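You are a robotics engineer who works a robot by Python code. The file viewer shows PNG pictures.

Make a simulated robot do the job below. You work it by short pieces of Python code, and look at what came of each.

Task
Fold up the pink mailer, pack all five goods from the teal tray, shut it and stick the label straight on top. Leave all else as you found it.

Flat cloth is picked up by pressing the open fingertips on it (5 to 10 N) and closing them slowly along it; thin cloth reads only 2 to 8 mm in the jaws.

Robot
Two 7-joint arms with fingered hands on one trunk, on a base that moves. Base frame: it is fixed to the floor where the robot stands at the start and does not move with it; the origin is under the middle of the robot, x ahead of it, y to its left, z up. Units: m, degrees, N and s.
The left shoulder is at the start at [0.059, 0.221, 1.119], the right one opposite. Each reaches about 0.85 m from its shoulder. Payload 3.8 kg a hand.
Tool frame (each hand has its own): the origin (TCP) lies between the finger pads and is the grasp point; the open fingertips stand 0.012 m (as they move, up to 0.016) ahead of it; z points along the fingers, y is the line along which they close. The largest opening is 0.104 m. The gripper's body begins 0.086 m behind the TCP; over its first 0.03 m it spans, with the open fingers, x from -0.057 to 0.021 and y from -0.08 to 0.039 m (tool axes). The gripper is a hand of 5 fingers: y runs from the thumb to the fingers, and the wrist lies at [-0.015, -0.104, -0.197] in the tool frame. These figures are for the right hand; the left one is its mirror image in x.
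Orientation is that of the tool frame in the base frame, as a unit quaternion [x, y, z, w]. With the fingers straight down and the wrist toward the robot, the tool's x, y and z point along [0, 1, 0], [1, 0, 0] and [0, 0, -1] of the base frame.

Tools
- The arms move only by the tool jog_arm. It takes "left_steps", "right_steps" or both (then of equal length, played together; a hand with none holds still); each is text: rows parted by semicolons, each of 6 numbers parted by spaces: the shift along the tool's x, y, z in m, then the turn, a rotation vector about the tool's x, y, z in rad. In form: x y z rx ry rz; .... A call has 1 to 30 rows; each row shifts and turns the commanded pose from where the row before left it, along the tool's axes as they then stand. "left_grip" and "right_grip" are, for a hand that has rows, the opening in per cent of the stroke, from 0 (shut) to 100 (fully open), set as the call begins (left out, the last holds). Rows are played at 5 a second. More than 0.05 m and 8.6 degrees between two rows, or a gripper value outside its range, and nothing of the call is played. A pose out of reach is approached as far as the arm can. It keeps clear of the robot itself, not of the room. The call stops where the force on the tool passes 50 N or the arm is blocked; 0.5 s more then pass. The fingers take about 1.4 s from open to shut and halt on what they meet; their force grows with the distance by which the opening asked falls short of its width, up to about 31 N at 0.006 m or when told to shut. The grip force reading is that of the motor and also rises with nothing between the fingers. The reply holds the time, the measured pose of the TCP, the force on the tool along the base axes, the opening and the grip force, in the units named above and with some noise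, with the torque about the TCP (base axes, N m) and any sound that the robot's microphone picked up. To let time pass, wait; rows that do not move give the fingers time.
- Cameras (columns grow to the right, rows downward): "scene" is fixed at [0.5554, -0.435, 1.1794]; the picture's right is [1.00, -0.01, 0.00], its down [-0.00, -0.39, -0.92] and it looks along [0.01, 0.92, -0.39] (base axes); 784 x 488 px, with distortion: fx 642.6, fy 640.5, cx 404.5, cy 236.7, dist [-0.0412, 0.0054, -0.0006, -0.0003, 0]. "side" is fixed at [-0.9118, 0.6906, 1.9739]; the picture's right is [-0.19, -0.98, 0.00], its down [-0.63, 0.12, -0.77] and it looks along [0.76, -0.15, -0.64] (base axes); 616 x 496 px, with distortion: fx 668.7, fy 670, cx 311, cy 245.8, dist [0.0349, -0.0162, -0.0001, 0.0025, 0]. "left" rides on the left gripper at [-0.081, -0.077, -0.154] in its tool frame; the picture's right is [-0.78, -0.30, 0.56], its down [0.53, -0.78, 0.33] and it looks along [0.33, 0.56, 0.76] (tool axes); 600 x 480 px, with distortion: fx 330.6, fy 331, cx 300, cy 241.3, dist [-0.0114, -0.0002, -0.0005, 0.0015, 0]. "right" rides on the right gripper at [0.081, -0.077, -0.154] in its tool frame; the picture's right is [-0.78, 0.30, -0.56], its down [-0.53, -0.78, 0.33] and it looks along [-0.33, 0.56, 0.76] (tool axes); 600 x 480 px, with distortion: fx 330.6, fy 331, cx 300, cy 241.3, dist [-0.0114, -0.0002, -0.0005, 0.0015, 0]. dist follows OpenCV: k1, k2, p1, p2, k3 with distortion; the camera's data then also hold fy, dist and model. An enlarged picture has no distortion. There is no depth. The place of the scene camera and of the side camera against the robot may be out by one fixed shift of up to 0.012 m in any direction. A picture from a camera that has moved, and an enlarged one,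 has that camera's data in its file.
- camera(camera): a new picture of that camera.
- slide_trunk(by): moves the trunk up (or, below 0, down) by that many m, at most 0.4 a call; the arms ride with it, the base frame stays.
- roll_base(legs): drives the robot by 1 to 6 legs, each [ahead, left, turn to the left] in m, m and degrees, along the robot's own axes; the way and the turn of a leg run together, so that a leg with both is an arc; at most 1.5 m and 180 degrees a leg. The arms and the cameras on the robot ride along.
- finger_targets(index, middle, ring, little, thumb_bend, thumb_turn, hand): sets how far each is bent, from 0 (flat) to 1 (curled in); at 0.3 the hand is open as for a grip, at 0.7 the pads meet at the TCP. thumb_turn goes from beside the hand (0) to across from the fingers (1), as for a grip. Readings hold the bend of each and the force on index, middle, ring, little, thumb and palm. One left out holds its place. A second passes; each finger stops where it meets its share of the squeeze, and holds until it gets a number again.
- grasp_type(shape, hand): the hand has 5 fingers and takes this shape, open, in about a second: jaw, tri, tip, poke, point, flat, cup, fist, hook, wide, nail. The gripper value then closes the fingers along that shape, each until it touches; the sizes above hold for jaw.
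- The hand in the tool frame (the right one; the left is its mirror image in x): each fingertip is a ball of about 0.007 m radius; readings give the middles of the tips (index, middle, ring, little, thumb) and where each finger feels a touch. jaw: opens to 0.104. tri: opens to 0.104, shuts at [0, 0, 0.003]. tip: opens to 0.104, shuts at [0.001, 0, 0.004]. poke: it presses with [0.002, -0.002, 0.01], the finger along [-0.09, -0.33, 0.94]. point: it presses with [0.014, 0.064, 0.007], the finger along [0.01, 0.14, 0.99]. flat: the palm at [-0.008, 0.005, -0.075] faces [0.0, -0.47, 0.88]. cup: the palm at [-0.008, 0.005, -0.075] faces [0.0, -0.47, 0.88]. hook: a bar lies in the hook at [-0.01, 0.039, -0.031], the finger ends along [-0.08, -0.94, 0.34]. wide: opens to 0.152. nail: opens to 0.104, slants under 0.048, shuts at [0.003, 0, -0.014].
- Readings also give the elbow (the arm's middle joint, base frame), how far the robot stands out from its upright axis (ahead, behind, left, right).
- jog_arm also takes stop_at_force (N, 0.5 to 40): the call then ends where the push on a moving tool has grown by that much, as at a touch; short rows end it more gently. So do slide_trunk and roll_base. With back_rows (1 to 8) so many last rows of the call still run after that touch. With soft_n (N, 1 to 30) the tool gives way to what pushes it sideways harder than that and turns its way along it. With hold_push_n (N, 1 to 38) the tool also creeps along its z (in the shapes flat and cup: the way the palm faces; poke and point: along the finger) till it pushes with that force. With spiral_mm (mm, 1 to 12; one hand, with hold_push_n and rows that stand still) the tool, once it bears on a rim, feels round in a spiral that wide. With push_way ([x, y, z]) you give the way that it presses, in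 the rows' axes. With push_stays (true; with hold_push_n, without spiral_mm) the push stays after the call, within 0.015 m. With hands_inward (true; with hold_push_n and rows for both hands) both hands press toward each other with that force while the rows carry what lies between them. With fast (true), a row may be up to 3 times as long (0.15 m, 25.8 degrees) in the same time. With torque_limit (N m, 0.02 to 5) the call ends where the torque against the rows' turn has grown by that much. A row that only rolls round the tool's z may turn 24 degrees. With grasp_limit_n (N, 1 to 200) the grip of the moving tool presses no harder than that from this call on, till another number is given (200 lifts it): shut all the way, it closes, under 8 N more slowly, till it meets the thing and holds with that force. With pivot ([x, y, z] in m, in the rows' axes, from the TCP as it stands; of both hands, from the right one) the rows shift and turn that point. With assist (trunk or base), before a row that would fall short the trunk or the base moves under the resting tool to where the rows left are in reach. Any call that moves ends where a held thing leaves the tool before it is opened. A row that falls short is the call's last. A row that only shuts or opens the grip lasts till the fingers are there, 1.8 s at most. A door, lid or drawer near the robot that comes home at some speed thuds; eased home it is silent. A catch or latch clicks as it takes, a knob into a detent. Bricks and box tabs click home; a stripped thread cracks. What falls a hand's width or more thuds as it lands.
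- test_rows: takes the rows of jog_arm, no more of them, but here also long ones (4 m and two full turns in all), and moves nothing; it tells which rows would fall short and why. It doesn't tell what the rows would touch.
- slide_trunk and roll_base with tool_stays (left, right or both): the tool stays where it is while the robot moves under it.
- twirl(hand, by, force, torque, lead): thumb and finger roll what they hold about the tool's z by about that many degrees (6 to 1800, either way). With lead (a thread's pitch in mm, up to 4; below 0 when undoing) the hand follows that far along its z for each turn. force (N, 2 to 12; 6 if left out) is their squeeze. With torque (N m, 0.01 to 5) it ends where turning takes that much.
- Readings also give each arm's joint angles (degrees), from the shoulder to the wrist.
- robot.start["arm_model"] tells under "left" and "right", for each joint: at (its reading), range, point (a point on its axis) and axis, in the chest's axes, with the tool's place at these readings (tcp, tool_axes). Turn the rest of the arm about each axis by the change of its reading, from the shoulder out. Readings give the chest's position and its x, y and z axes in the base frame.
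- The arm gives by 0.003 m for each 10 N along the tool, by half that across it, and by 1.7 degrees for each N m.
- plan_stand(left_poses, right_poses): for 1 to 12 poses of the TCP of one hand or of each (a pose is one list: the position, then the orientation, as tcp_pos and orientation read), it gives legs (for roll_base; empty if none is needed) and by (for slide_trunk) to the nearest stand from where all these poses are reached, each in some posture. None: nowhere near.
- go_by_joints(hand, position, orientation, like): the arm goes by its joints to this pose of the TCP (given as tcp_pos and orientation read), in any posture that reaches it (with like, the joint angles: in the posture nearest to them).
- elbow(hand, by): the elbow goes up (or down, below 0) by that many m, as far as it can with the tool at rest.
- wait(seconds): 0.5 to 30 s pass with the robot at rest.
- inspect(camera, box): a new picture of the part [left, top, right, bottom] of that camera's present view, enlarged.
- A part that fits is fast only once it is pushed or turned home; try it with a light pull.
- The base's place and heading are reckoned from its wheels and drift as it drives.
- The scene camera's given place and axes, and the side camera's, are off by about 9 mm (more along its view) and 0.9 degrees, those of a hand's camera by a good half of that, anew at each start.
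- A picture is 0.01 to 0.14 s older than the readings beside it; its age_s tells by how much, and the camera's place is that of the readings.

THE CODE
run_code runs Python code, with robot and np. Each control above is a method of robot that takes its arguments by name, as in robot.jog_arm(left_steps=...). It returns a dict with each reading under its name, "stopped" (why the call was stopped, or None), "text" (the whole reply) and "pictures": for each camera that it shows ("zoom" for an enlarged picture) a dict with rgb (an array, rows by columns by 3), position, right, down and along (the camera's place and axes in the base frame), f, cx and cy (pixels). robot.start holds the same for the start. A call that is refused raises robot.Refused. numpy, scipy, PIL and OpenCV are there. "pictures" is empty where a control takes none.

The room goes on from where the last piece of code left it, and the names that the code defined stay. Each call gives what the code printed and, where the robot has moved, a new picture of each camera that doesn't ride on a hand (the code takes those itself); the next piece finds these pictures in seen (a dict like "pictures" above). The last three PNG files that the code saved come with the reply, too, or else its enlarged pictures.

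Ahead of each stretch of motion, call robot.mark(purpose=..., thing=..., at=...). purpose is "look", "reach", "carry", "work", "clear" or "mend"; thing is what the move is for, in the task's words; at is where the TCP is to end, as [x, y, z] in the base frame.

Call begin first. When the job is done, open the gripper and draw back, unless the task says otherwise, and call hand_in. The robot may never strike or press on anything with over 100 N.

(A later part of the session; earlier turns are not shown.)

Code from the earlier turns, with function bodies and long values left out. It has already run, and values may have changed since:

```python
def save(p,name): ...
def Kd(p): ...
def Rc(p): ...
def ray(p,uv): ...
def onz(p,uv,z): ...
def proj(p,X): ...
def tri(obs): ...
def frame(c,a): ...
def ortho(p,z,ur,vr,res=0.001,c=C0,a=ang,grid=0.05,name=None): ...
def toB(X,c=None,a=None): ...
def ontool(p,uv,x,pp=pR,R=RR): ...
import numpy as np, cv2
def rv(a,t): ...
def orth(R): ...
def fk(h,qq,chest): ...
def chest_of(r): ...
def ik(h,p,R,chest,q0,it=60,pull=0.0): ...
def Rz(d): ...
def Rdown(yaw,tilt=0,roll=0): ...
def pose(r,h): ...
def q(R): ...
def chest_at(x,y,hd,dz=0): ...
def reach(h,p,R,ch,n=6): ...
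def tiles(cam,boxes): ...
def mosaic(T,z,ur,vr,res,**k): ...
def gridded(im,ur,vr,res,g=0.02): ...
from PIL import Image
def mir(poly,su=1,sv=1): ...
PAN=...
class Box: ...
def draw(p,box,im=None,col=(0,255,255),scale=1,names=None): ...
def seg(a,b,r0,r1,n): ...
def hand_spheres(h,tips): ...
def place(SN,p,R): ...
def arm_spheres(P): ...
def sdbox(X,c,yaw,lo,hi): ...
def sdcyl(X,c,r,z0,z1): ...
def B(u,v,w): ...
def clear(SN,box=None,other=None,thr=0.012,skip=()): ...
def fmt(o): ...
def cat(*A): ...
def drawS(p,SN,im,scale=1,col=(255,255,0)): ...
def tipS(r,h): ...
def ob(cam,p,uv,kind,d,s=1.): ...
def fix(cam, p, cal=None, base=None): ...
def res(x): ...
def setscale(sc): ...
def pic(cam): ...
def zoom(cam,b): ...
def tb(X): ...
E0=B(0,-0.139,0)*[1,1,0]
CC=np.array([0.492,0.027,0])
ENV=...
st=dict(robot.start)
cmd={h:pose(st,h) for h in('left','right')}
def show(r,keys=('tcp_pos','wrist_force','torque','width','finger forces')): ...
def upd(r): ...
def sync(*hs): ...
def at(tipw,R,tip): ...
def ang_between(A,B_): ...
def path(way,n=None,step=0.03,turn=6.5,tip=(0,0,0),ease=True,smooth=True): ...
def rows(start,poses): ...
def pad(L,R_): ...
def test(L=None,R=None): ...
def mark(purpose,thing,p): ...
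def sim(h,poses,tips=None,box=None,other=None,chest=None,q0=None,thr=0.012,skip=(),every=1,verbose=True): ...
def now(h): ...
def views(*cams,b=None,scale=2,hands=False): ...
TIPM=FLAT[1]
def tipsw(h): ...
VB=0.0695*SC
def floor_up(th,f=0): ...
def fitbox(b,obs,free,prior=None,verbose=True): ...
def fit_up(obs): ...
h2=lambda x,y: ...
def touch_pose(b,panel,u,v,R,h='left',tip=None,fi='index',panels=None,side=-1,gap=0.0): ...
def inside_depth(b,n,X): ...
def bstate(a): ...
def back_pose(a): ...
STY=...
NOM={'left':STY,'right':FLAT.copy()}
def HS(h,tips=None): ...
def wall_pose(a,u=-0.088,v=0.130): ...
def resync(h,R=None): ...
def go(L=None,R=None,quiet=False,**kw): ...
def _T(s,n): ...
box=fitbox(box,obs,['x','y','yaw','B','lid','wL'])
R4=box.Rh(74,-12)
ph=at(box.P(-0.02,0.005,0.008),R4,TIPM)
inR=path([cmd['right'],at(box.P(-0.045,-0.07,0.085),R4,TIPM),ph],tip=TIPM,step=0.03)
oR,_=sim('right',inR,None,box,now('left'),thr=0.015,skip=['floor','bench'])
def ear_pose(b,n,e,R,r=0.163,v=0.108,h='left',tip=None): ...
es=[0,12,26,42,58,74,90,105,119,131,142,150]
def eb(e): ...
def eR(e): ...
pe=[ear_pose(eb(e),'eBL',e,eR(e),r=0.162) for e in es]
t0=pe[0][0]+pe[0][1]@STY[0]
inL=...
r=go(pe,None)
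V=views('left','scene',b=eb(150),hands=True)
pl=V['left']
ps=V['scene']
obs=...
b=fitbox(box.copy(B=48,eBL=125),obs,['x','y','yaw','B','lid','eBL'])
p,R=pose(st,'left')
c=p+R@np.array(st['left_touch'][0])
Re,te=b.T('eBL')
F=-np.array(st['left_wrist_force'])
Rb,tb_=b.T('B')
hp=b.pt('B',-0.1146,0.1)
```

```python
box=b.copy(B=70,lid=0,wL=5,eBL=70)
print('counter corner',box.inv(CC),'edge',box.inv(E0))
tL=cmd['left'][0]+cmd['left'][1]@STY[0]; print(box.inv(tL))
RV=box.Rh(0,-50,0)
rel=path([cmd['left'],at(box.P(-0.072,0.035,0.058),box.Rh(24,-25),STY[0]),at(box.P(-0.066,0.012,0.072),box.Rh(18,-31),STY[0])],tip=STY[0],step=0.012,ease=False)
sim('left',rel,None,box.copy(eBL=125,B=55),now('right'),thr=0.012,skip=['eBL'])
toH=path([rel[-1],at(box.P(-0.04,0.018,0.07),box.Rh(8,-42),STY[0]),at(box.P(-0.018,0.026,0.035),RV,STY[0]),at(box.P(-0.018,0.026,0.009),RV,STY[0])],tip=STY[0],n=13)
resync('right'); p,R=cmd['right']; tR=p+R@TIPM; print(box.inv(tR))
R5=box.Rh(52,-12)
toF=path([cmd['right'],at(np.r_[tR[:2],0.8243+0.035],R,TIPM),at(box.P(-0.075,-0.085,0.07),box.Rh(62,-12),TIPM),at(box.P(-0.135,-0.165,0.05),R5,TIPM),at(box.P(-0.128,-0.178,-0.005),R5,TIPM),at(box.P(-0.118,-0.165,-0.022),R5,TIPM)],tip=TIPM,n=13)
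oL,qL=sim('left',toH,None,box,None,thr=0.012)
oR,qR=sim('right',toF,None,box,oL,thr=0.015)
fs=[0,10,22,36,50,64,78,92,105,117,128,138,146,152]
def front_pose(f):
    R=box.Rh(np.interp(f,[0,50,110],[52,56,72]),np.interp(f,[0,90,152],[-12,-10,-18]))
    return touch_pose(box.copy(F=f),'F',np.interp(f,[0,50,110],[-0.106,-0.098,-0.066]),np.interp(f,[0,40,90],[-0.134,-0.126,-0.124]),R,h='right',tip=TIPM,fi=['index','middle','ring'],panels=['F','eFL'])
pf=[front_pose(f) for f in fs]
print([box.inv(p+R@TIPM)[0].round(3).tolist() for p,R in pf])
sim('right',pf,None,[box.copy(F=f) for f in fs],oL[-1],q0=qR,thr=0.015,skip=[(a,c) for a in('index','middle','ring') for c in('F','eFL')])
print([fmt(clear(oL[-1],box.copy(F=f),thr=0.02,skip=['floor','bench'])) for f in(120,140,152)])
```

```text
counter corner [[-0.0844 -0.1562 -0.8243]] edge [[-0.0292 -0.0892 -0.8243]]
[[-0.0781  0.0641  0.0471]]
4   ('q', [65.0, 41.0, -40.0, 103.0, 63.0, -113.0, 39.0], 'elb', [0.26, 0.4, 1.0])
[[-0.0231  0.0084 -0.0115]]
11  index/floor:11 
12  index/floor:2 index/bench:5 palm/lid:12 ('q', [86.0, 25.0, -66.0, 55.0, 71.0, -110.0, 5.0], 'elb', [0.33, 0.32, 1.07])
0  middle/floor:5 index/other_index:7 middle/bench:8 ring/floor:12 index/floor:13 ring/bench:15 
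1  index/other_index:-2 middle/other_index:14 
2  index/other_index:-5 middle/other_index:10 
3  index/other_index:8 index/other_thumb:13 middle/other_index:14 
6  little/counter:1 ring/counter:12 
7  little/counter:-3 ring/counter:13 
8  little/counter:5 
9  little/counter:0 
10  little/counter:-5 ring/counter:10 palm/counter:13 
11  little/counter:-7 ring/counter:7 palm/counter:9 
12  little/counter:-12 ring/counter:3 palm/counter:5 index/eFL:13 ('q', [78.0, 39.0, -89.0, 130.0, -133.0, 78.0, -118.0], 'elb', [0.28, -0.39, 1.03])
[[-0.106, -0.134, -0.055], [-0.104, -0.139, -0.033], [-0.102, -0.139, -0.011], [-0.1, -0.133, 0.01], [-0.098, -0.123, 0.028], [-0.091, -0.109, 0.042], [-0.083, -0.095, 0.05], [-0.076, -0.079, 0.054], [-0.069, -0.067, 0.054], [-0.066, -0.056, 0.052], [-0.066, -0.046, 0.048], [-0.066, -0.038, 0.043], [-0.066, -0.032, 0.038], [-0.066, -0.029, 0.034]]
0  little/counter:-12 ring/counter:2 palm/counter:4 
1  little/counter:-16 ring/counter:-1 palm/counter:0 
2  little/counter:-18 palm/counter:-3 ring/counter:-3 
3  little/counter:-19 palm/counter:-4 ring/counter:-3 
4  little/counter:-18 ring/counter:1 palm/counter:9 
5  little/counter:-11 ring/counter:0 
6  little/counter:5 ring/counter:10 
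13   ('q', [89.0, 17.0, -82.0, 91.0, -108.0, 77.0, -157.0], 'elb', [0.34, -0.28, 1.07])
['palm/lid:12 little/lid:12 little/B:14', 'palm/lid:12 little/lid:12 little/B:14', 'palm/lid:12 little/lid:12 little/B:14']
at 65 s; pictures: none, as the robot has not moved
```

```python
mark('clear','pink mailer',rel[-1][0])
r=go(rel,None,quiet=True); print(r['stopped'],st['left_finger forces'],st['right_finger forces'])
D=np.array([-0.047,0.053,0]); n=8
dR=path([cmd['right'],(cmd['right'][0]+D,cmd['right'][1])],n=n)
b2=box.copy(); b2.c=box.c+D
dL=path([cmd['left'],at(box.P(-0.075,0.010,0.092)+0.4*D,box.Rh(14,-36),STY[0]),at(b2.P(-0.075,0.018,0.105),box.Rh(10,-42),STY[0])],tip=STY[0],n=n)
bs=[box.copy() for i in range(n)]
for i in range(n): bs[i].c=box.c+dR[i][0]-cmd['right'][0]
oL,_=sim('left',dL,None,bs,None,thr=0.012); oR,_=sim('right',dR,None,bs,oL,thr=0.012,skip=['floor','bench'])
print([ (n_,round(float(ENV['disp'](b2.outline(n_)).min()),3)) for n_ in('iL','wL')])
V=views('left','scene',b=box,hands=True)
```

```text
None [0.1, 0.1, 0.1, 0.0, 0.0, 0.1] [0.5, 11.0, 0.0, 0.0, 0.0, 0.0]
7   ('q', [84.0, 57.0, -59.0, 101.0, 88.0, -113.0, 30.0], 'elb', [0.24, 0.45, 1.09])
7   ('q', [82.0, 7.0, -85.0, 82.0, -119.0, 68.0, -153.0], 'elb', [0.34, -0.23, 1.04])
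[('iL', 0.017), ('wL', 0.109)]
at 67 s; pictures: scene, side, v_left.png, v_scene.png
```

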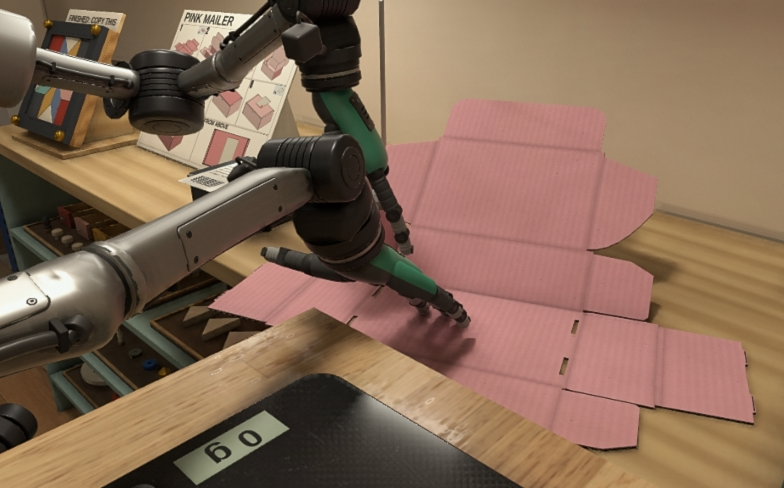

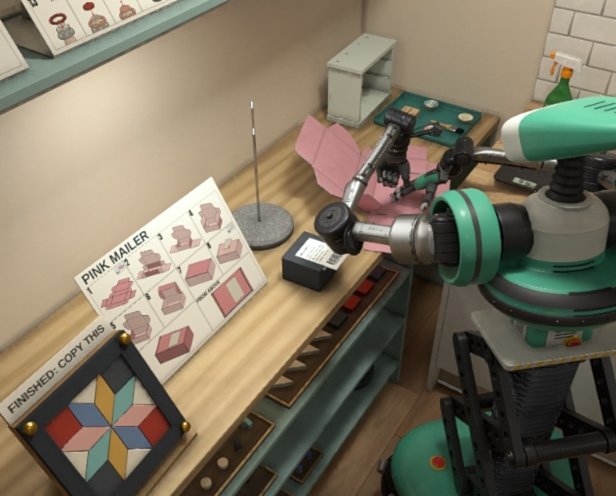

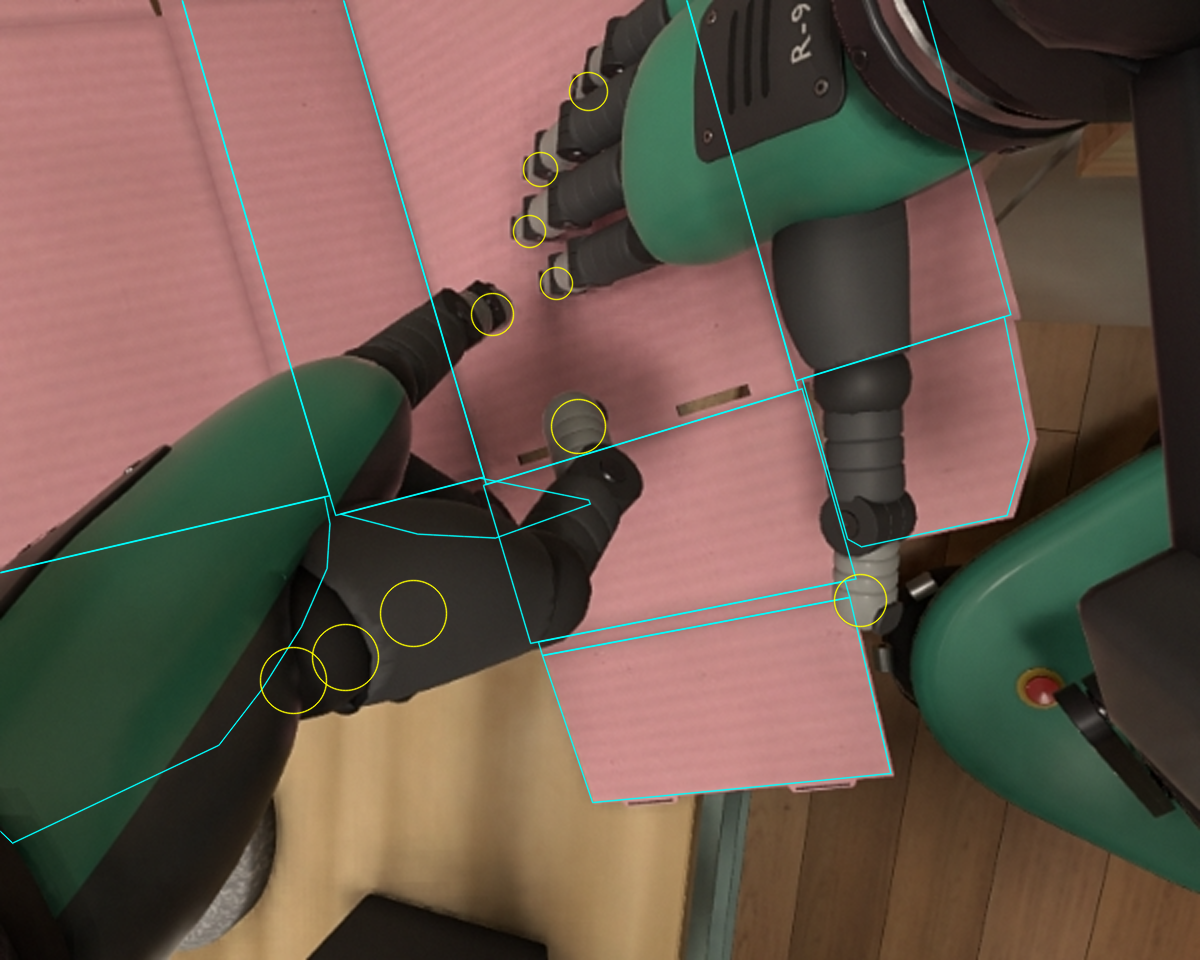

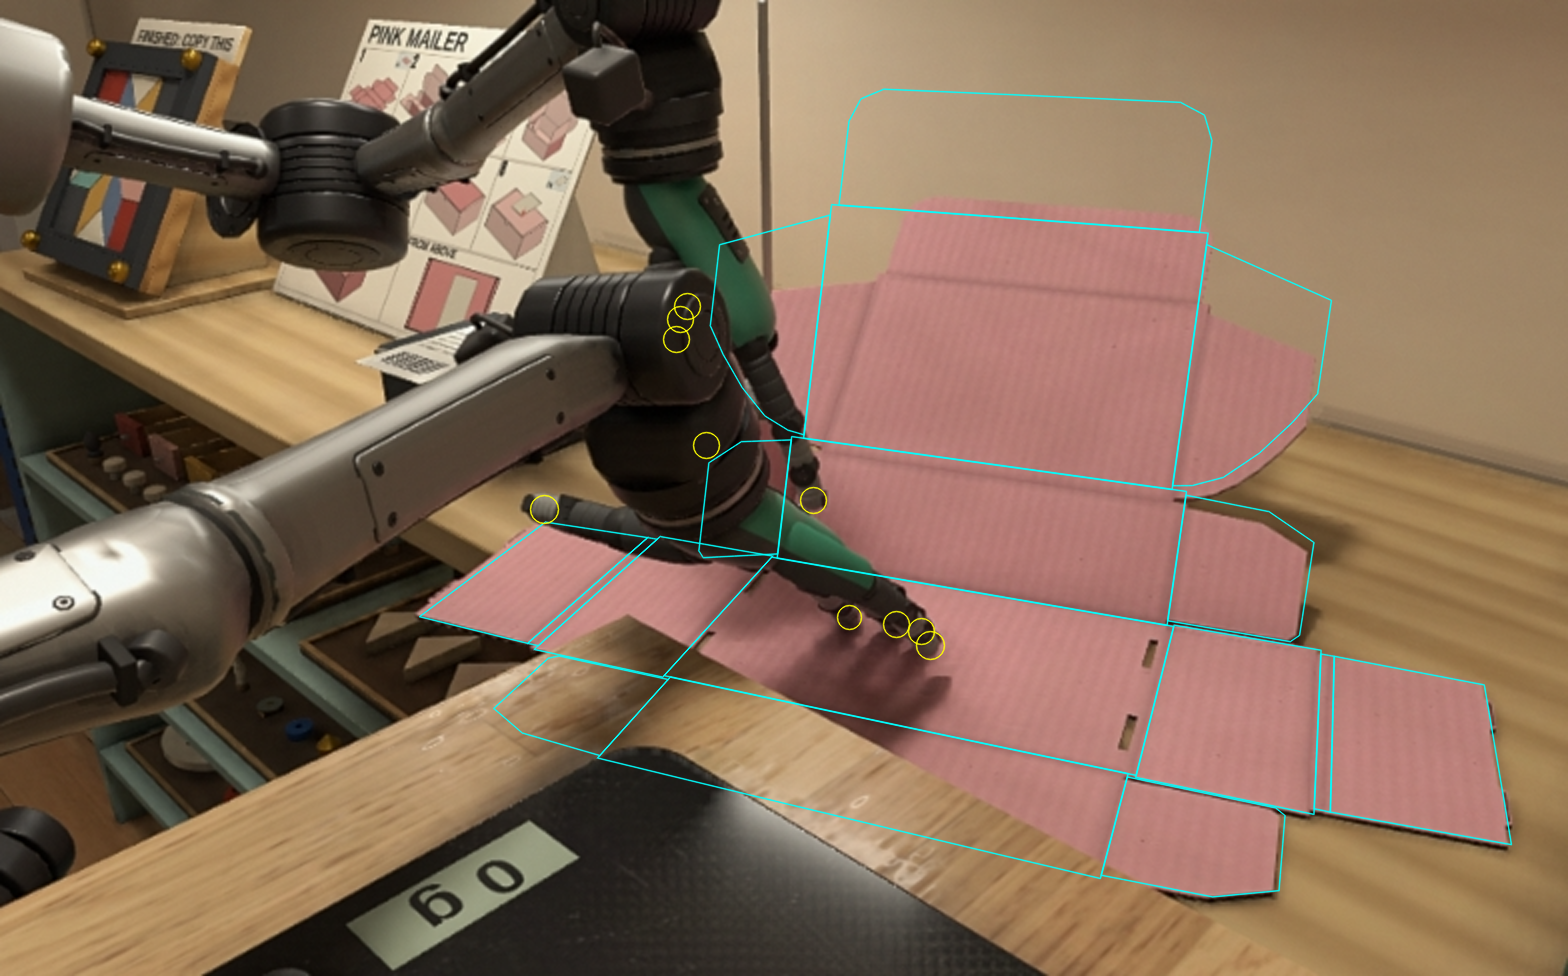

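```python
z=zoom('side',[280,100,440,230]); Image.fromarray(draw(z,box.copy(B=39,lid=2))).save('a.png')
box=box.copy(B=39,lid=2,wL=6)
def wing_pose(a):
    return touch_pose(box.copy(B=a,lid=2,wL=8),'wL',np.interp(a,[39,84],[-0.146,-0.140]),np.interp(a,[39,84],[0.212,0.205]),box.Rh(np.interp(a,[39,84],[8,-8]),np.interp(a,[39,84],[6,-4])),tip=STY[0],panels=['wL','lid'])
aw=[39,47,56,65,74,81,85]; pw=[wing_pose(a) for a in aw]
tw=pw[0][0]+pw[0][1]@STY[0]; print(box.inv(tw))
inL=path([cmd['left'],at(box.P(-0.13,0.02,0.118),box.Rh(16,-20),STY[0]),at(box.P(-0.205,0.09,0.125),box.Rh(14,-6),STY[0]),at(box.P(-0.205,0.17,0.088),box.Rh(11,3),STY[0]),at(tw+box.R@np.array([-0.022,0.004,-0.008]),pw[0][1],STY[0])],tip=STY[0],step=0.035)
sim('left',inL+pw,None,[box]*len(inL)+[box.copy(B=a,wL=8) for a in aw],now('right'),thr=0.015)
print(len(inL)); test(inL+pw)
```

```text
[[-0.1494  0.193   0.0746]]
12  index/wL:0 
13  index/wL:0 
14  index/wL:0 
15  index/wL:0 
16  index/wL:0 
17  index/wL:0 
18  index/wL:-1 ('q', [49.0, 94.0, -37.0, 120.0, 96.0, -58.0, -3.0], 'elb', [0.08, 0.51, 1.14])
12
every row is in reach
left fingertips at the last pose, as now bent (base frame): [[0.527, 0.27, 0.959], [0.45, 0.34, 0.998], [0.456, 0.354, 1.004], [0.462, 0.364, 1.008], [0.464, 0.288, 0.969]]
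at 67 s; pictures: scene, side, a.png
```

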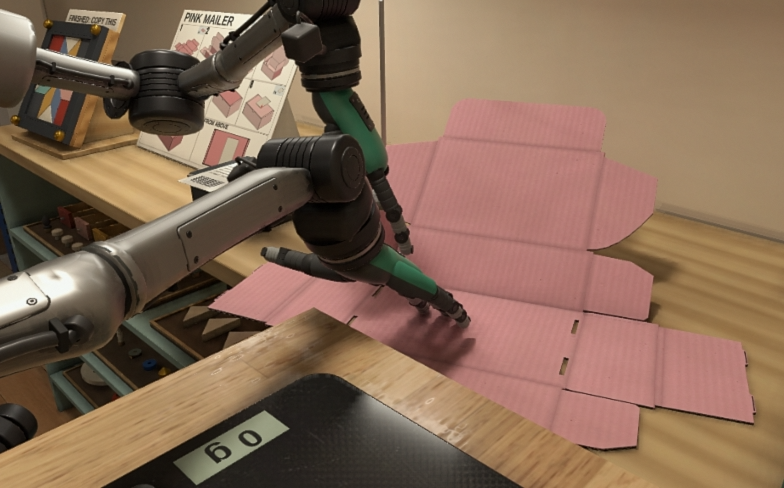

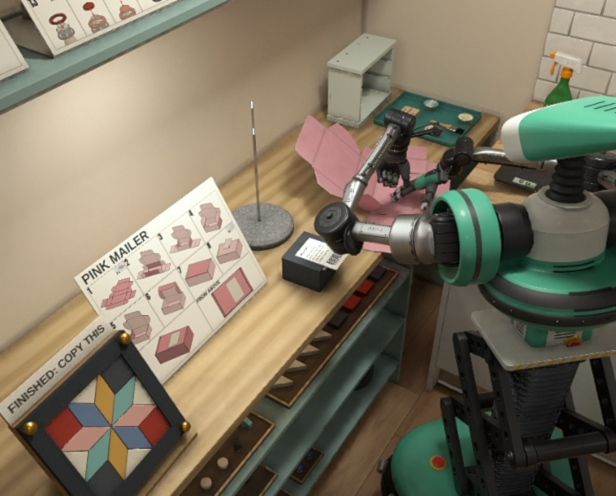

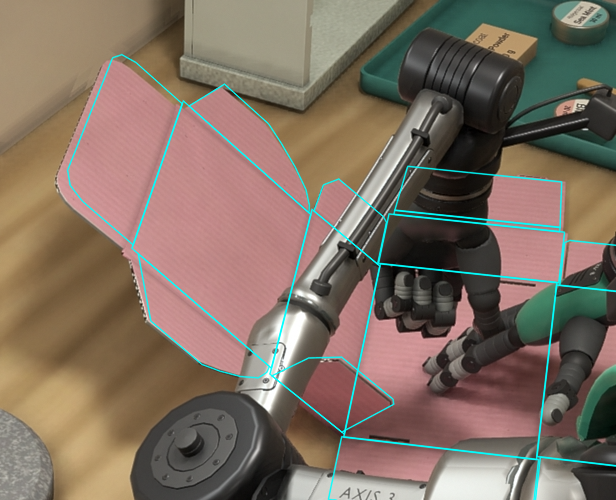

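```python
mark('mend','pink mailer',pw[-1][0])
r=go(inL+pw,None); print(st.get('left_touch'))
A1=pic('scene')
tE=pw[-1][0]+pw[-1][1]@STY[0]
outL=path([cmd['left'],at(tE+box.R@np.array([-0.012,0.022,-0.003]),pw[-1][1],STY[0]),at(tE+box.R@np.array([-0.045,0.04,0.0]),box.Rh(-3,-6),STY[0]),at(box.P(-0.215,0.105,0.14),box.Rh(2,-12),STY[0])],tip=STY[0],step=0.018)
mark('clear','pink mailer',outL[-1][0])
r=go(outL,None,quiet=True)
Image.fromarray(draw(A1,box.copy(B=85),scale=2)).save('a.png')
V=views('left','scene',b=box.copy(B=70),hands=True)
```

```text
t 70.9 stopped: None
  left {'tcp_pos': [0.4479, 0.331, 0.9402], 'wrist_force': [0.4, -0.2, -0.3], 'torque': [-0.02, 0.03, 0.08], 'width': 0.0575, 'finger forces': [0.7, 0.0, 0.0, 0.0, 0.0, 0.1]}
  right {'tcp_pos': [0.5328, 0.083, 0.8219], 'wrist_force': [2.9, 1.5, 12.0], 'torque': [0.89, -1.01, -0.13], 'width': 0.1586, 'finger forces': [0.1, 10.0, 1.9, 0.1, 0.0, 0.0]}
  + left_touch [[-0.0178, 0.1108, -0.0358], None, None, None, None]
  + right_touch [None, [-0.0107, 0.1113, -0.0199], [-0.0317, 0.0983, -0.0174], None, None]
  + left joints allow a turn about the tool's z of [170.0, -90.0]
  err left [-2.9  0.3  0.5] 0.5 elbow [0.0726, 0.5158, 1.1339] [58.3, 93.8, -45.1, 120.4, 95.1, -59.0, -2.6]
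[[-0.0178, 0.1108, -0.0358], None, None, None, None]
at 74 s; pictures: scene, side, a.png, v_left.png, v_scene.png
```

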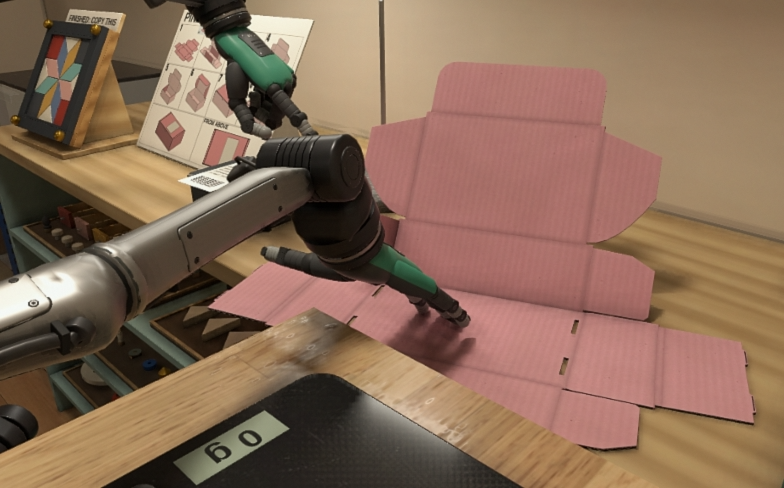

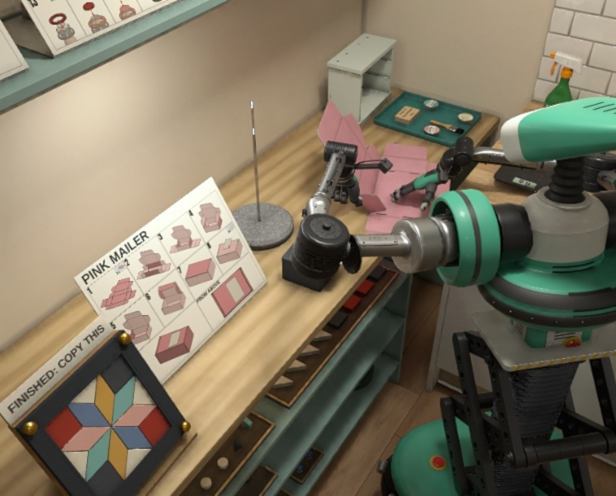

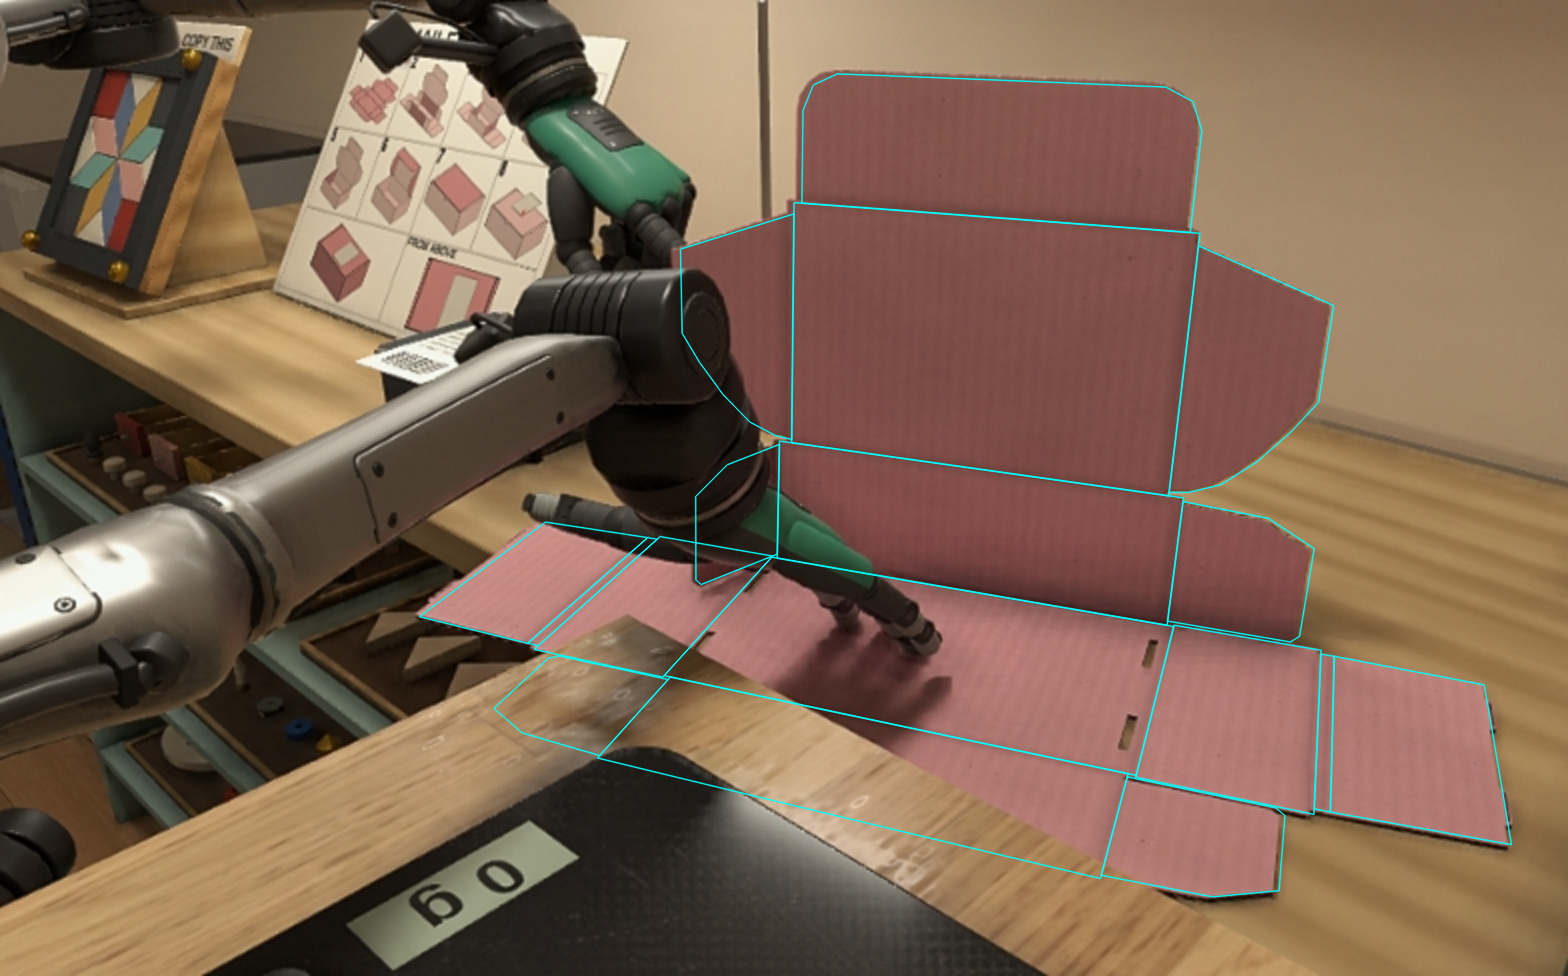

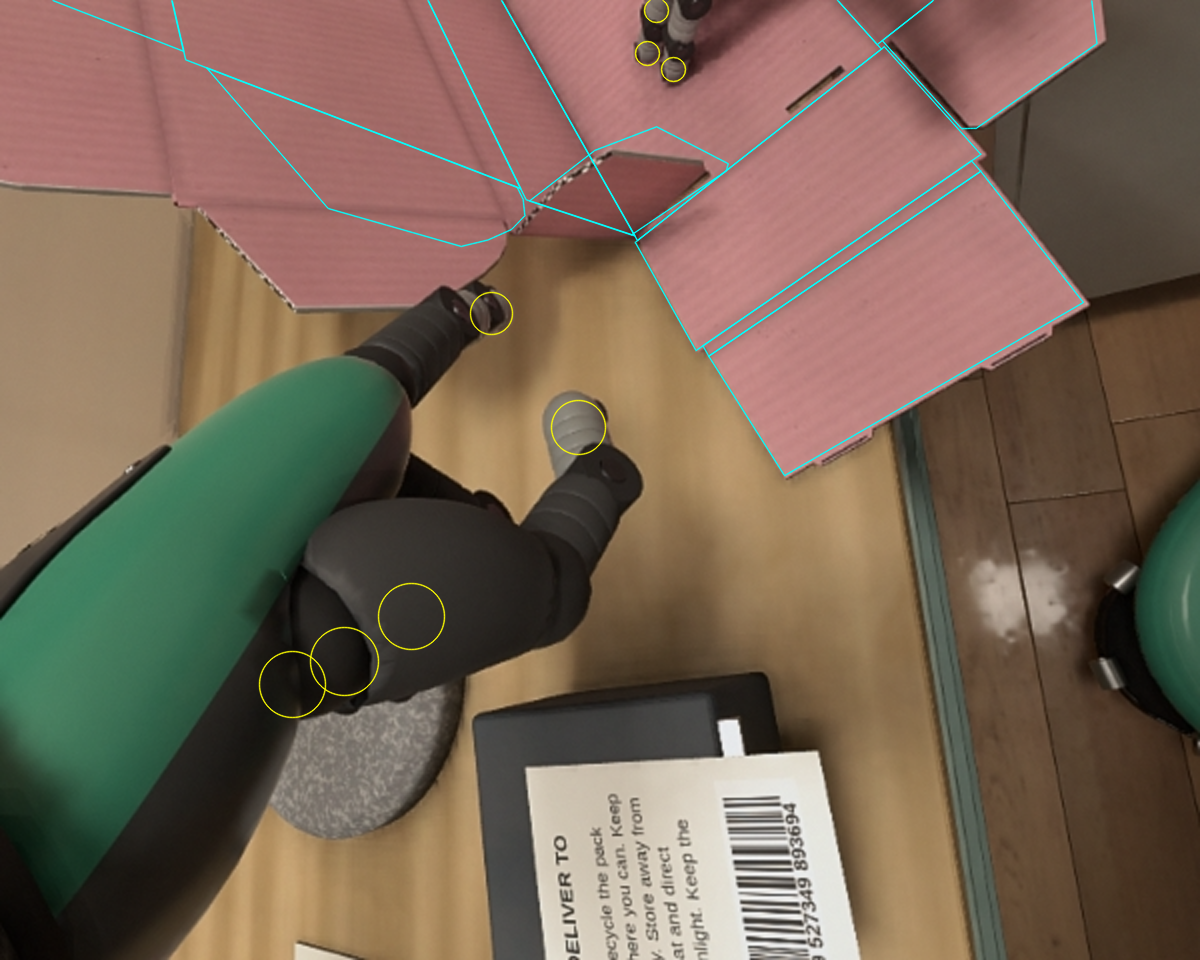

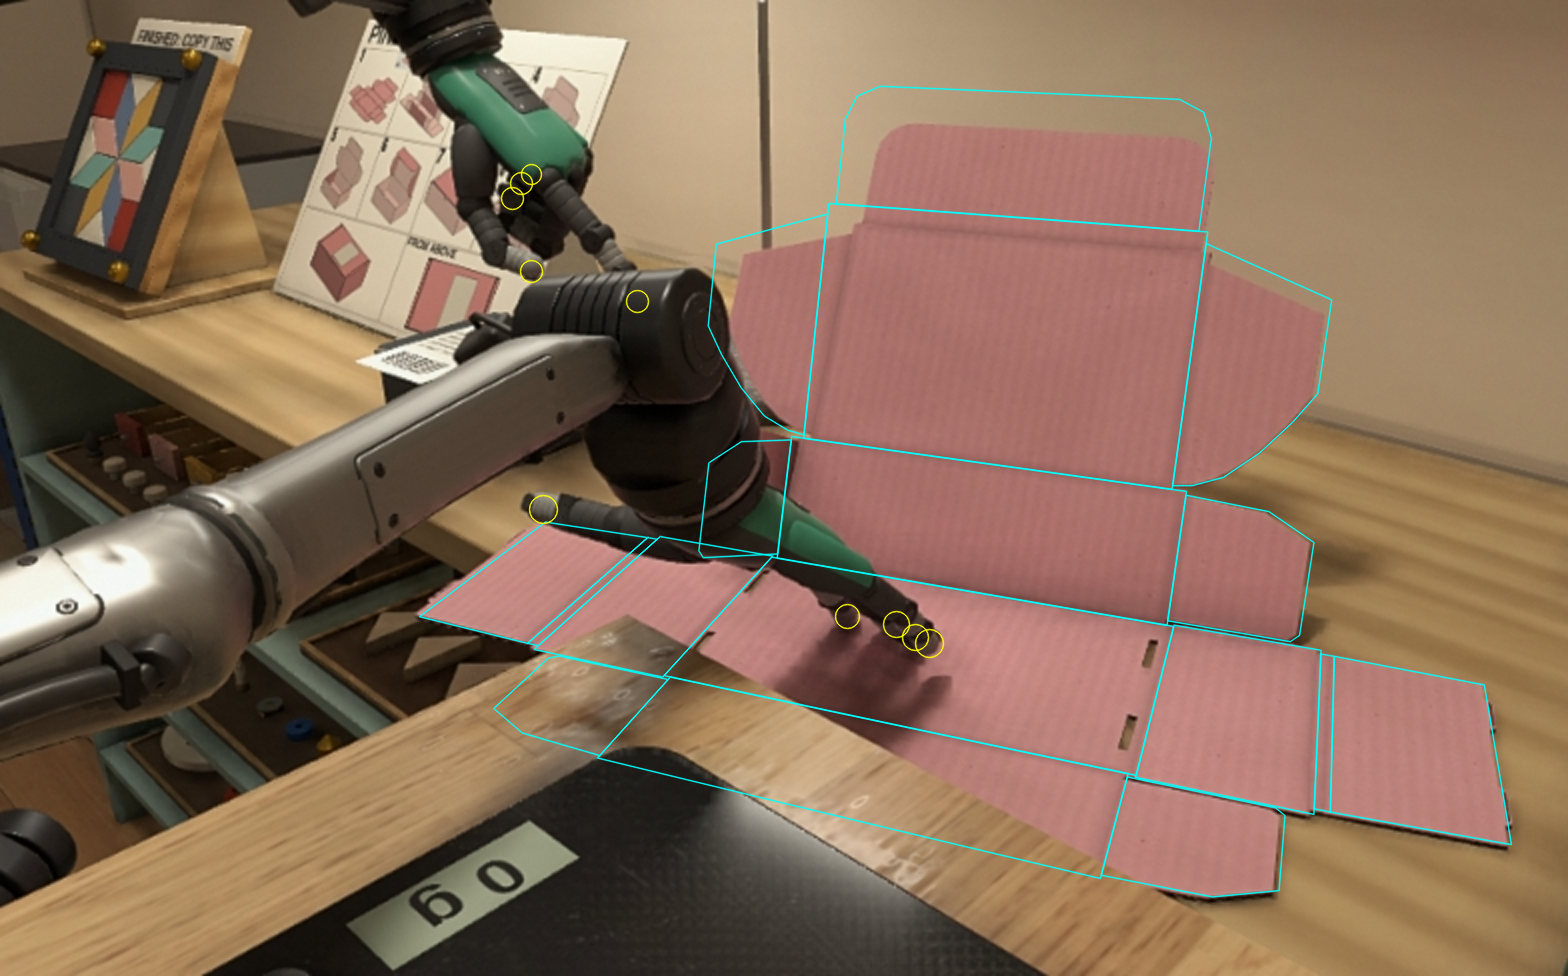

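```python
pl=V['left']; ps=V['scene']
obs=[(pl,h2(815,89),'floor',(-110,-36.8)),(pl,h2(786,477),'iL',(-267.5,64)),(pl,h2(1087,305),'iL',(-267.5,-64)),(pl,h2(612,152),'eBL',(-179,125),-3),(pl,h2(703,160),'eBL',(-179,76),-3),(pl,h2(297,309),'wL',(-170,249)),(pl,h2(175,203),'lid',(-105,278)),
(ps,h2(1149,653),'floor',(110,36.8)),(ps,h2(1128,731),'floor',(110,-36.8)),(ps,h2(1484,684),'iR',(267.5,64)),(ps,h2(1509,845),'iR',(267.5,-64)),(ps,h2(418,616),'iL',(-267.5,-64)),(ps,h2(1323,315),'wR',(170,249)),(ps,h2(1311,543),'eBR',(179,125)),(ps,h2(744,254),'wL',(-170,249)),(ps,h2(855,222),'lid',(-105,278))]
box=fitbox(box.copy(B=57,eBL=65),obs,['x','y','yaw','B','lid','eBL','wL'])
z1=zoom('side',[300,85,400,215]); upd(robot.wait(seconds=3)); z2=zoom('side',[300,85,400,215])
a=np.ascontiguousarray(z1['rgb']); b_=np.ascontiguousarray(z2['rgb'])
Image.fromarray(np.hstack([draw(z1,box),draw(z2,box),cv2.convertScaleAbs(cv2.absdiff(a,b_),alpha=3)])).save('a.png')
```

```text
fit [0.6273 0.1406 0.8243] -21.94 [0. 0. 0.] {'B': 55.7, 'lid': 1.0, 'wL': 9.3, 'eBL': 72.2} res mm [-1.5  1.8 -0.1  0.1 -0.7 -0.4 -0.4 -0.7  0.3  0.7 -0.1 -0.5  1.2 -1.1  1.2  0.5  1.   0.4 -1.6  0.2 -0.6 -0.5 -0.6 -0.   0.5  0.9 -0.7 -0.1 -0.9
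  1.8 -0.5  3. ]
at 77 s; pictures: scene, side, a.png
```

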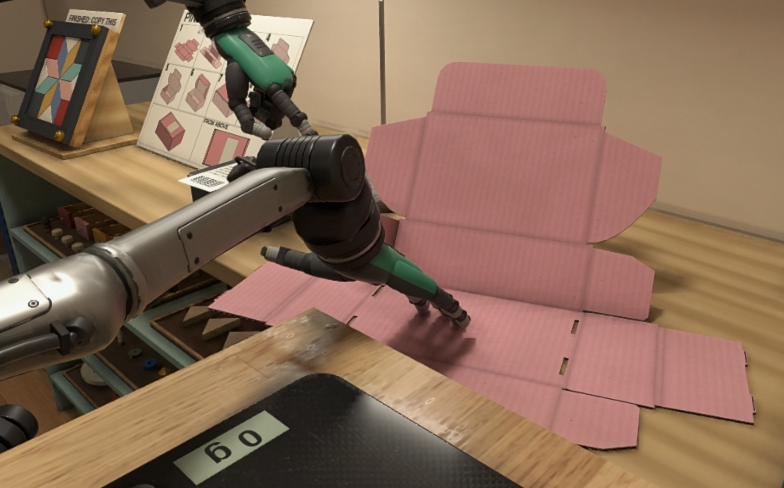

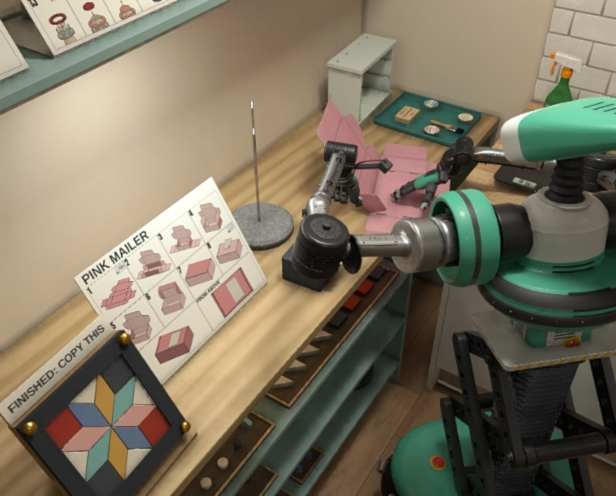

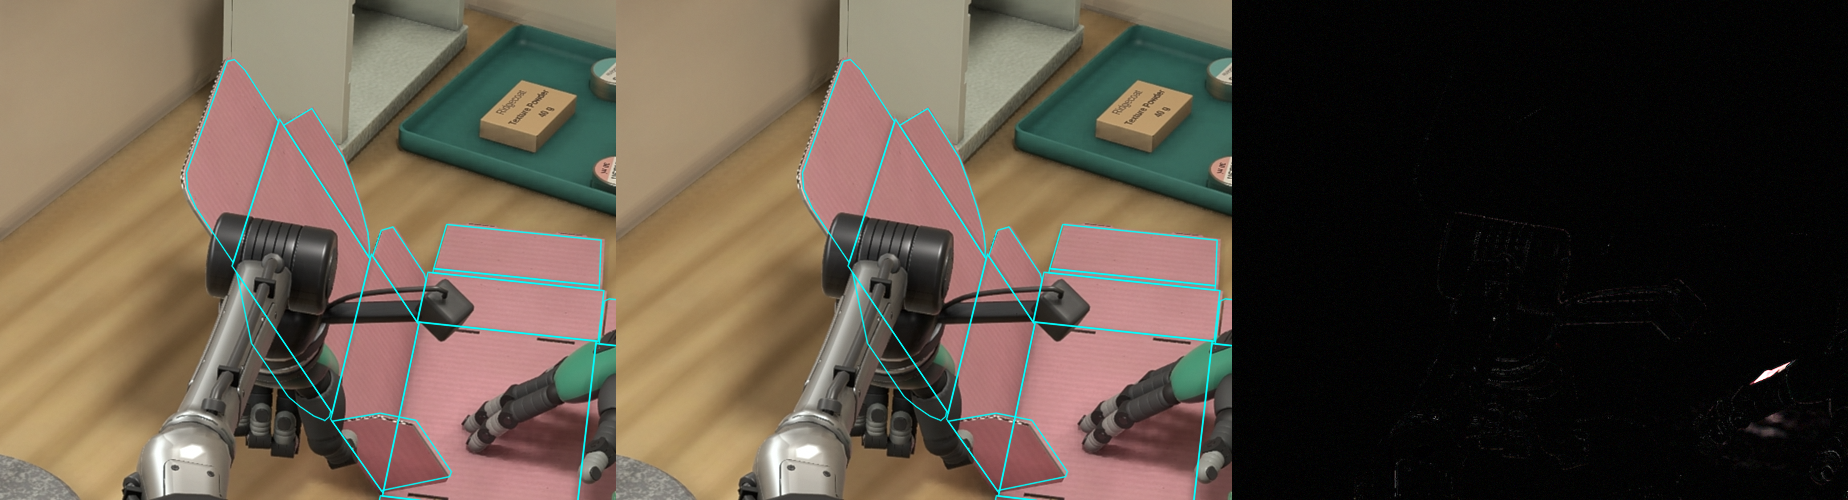

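```python
sync('left')
D=np.array([-0.046,0.051,0]); n=9
dR=path([cmd['right'],(cmd['right'][0]+D,cmd['right'][1])],n=n)
b2=box.copy(); b2.c=box.c+D
dL=path([cmd['left'],at(b2.P(-0.16,0.05,0.145),box.Rh(4,-24),STY[0]),at(b2.P(-0.085,0.032,0.118),box.Rh(4,-38),STY[0])],tip=STY[0],n=n)
bs=[box.copy() for i in range(n)]
for i in range(n): bs[i].c=box.c+dR[i][0]-cmd['right'][0]
oL,_=sim('left',dL,None,bs,None,thr=0.015); oR,_=sim('right',dR,None,bs,oL,thr=0.012,skip=['floor','bench'])
print([ (n_,round(float(ENV['disp'](b2.outline(n_)).min()),3),round(float(ENV['pole'](b2.outline(n_)).min()),3)) for n_ in('iL','wL','flap')])
test(dL,dR)
```

```text
8   ('q', [80.0, 61.0, -51.0, 104.0, 86.0, -113.0, 22.0], 'elb', [0.22, 0.46, 1.08])
8   ('q', [83.0, 8.0, -84.0, 83.0, -118.0, 68.0, -153.0], 'elb', [0.34, -0.23, 1.03])
[('iL', 0.018, 0.258), ('wL', 0.098, 0.154), ('flap', 0.178, 0.127)]
every row is in reach
left fingertips at the last pose, as now bent (base frame): [[0.515, 0.253, 0.942], [0.463, 0.293, 1.031], [0.468, 0.307, 1.037], [0.474, 0.317, 1.04], [0.465, 0.252, 0.986]]
right fingertips at the last pose, as now bent (base frame): [[0.539, 0.214, 0.817], [0.566, 0.21, 0.813], [0.575, 0.187, 0.816], [0.578, 0.158, 0.832], [0.391, 0.189, 0.903]]
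at 77 s; pictures: scene, side
```

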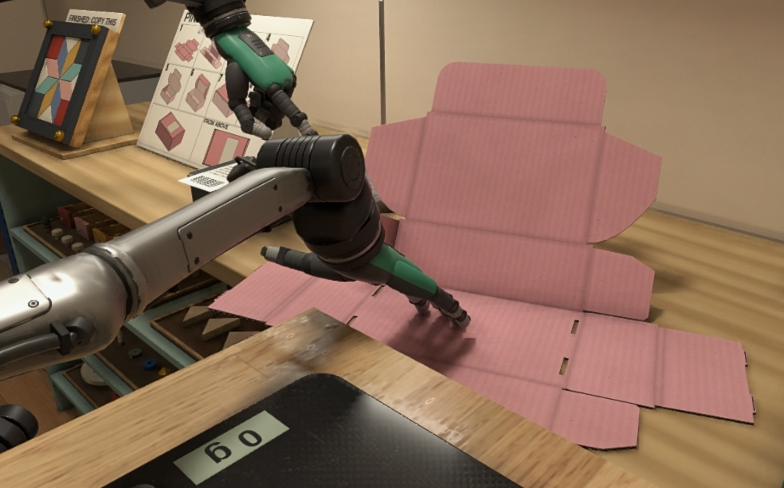

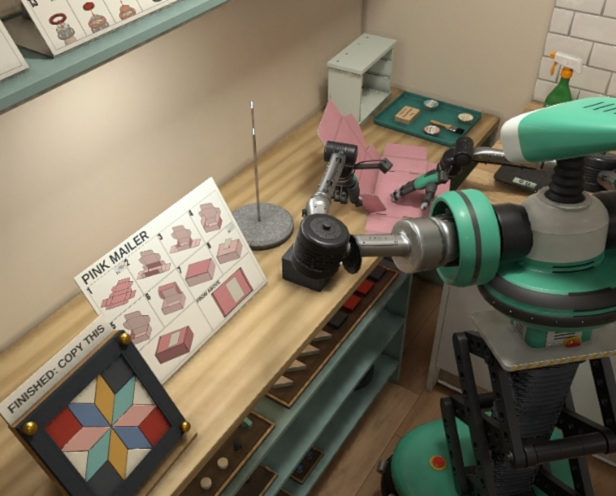

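```python
mark('carry','pink mailer',dR[-1][0])
r=go(dL,dR)
V=views('left','right','scene',b=b2,hands=True)
```

```text
t 79.5 stopped: None
  left {'tcp_pos': [0.4325, 0.2942, 0.9814], 'wrist_force': [-0.2, -0.2, 0.0], 'torque': [0.0, 0.03, 0.02], 'width': 0.0509, 'finger forces': [0.1, 0.1, 0.0, 0.0, 0.0, 0.0]}
  right {'tcp_pos': [0.4858, 0.1342, 0.8205], 'wrist_force': [-0.7, -3.2, 12.2], 'torque': [0.99, -1.07, -0.12], 'width': 0.1597, 'finger forces': [0.0, 12.9, 0.0, 0.0, 0.0, 0.1]}
  + right_touch [None, [-0.0107, 0.1105, -0.0203], None, None, None]
  + left joints allow a turn about the tool's z of [90.0, -110.0]
  + right joints allow a turn about the tool's z of [80.0, -10.0]
  err left [ 1.1  2.2 -0.4] 0.1 elbow [0.2226, 0.4608, 1.0805] [79.1, 60.1, -50.8, 103.6, 84.9, -113.5, 21.0]
  err right [-0.1  1.2  4. ] 2.9 elbow [0.3417, -0.2413, 1.0338] [82.5, 9.3, -84.5, 85.5, -120.6, 66.5, -151.0]
at 80 s; pictures: scene, side, v_left.png, v_right.png, v_scene.png
```

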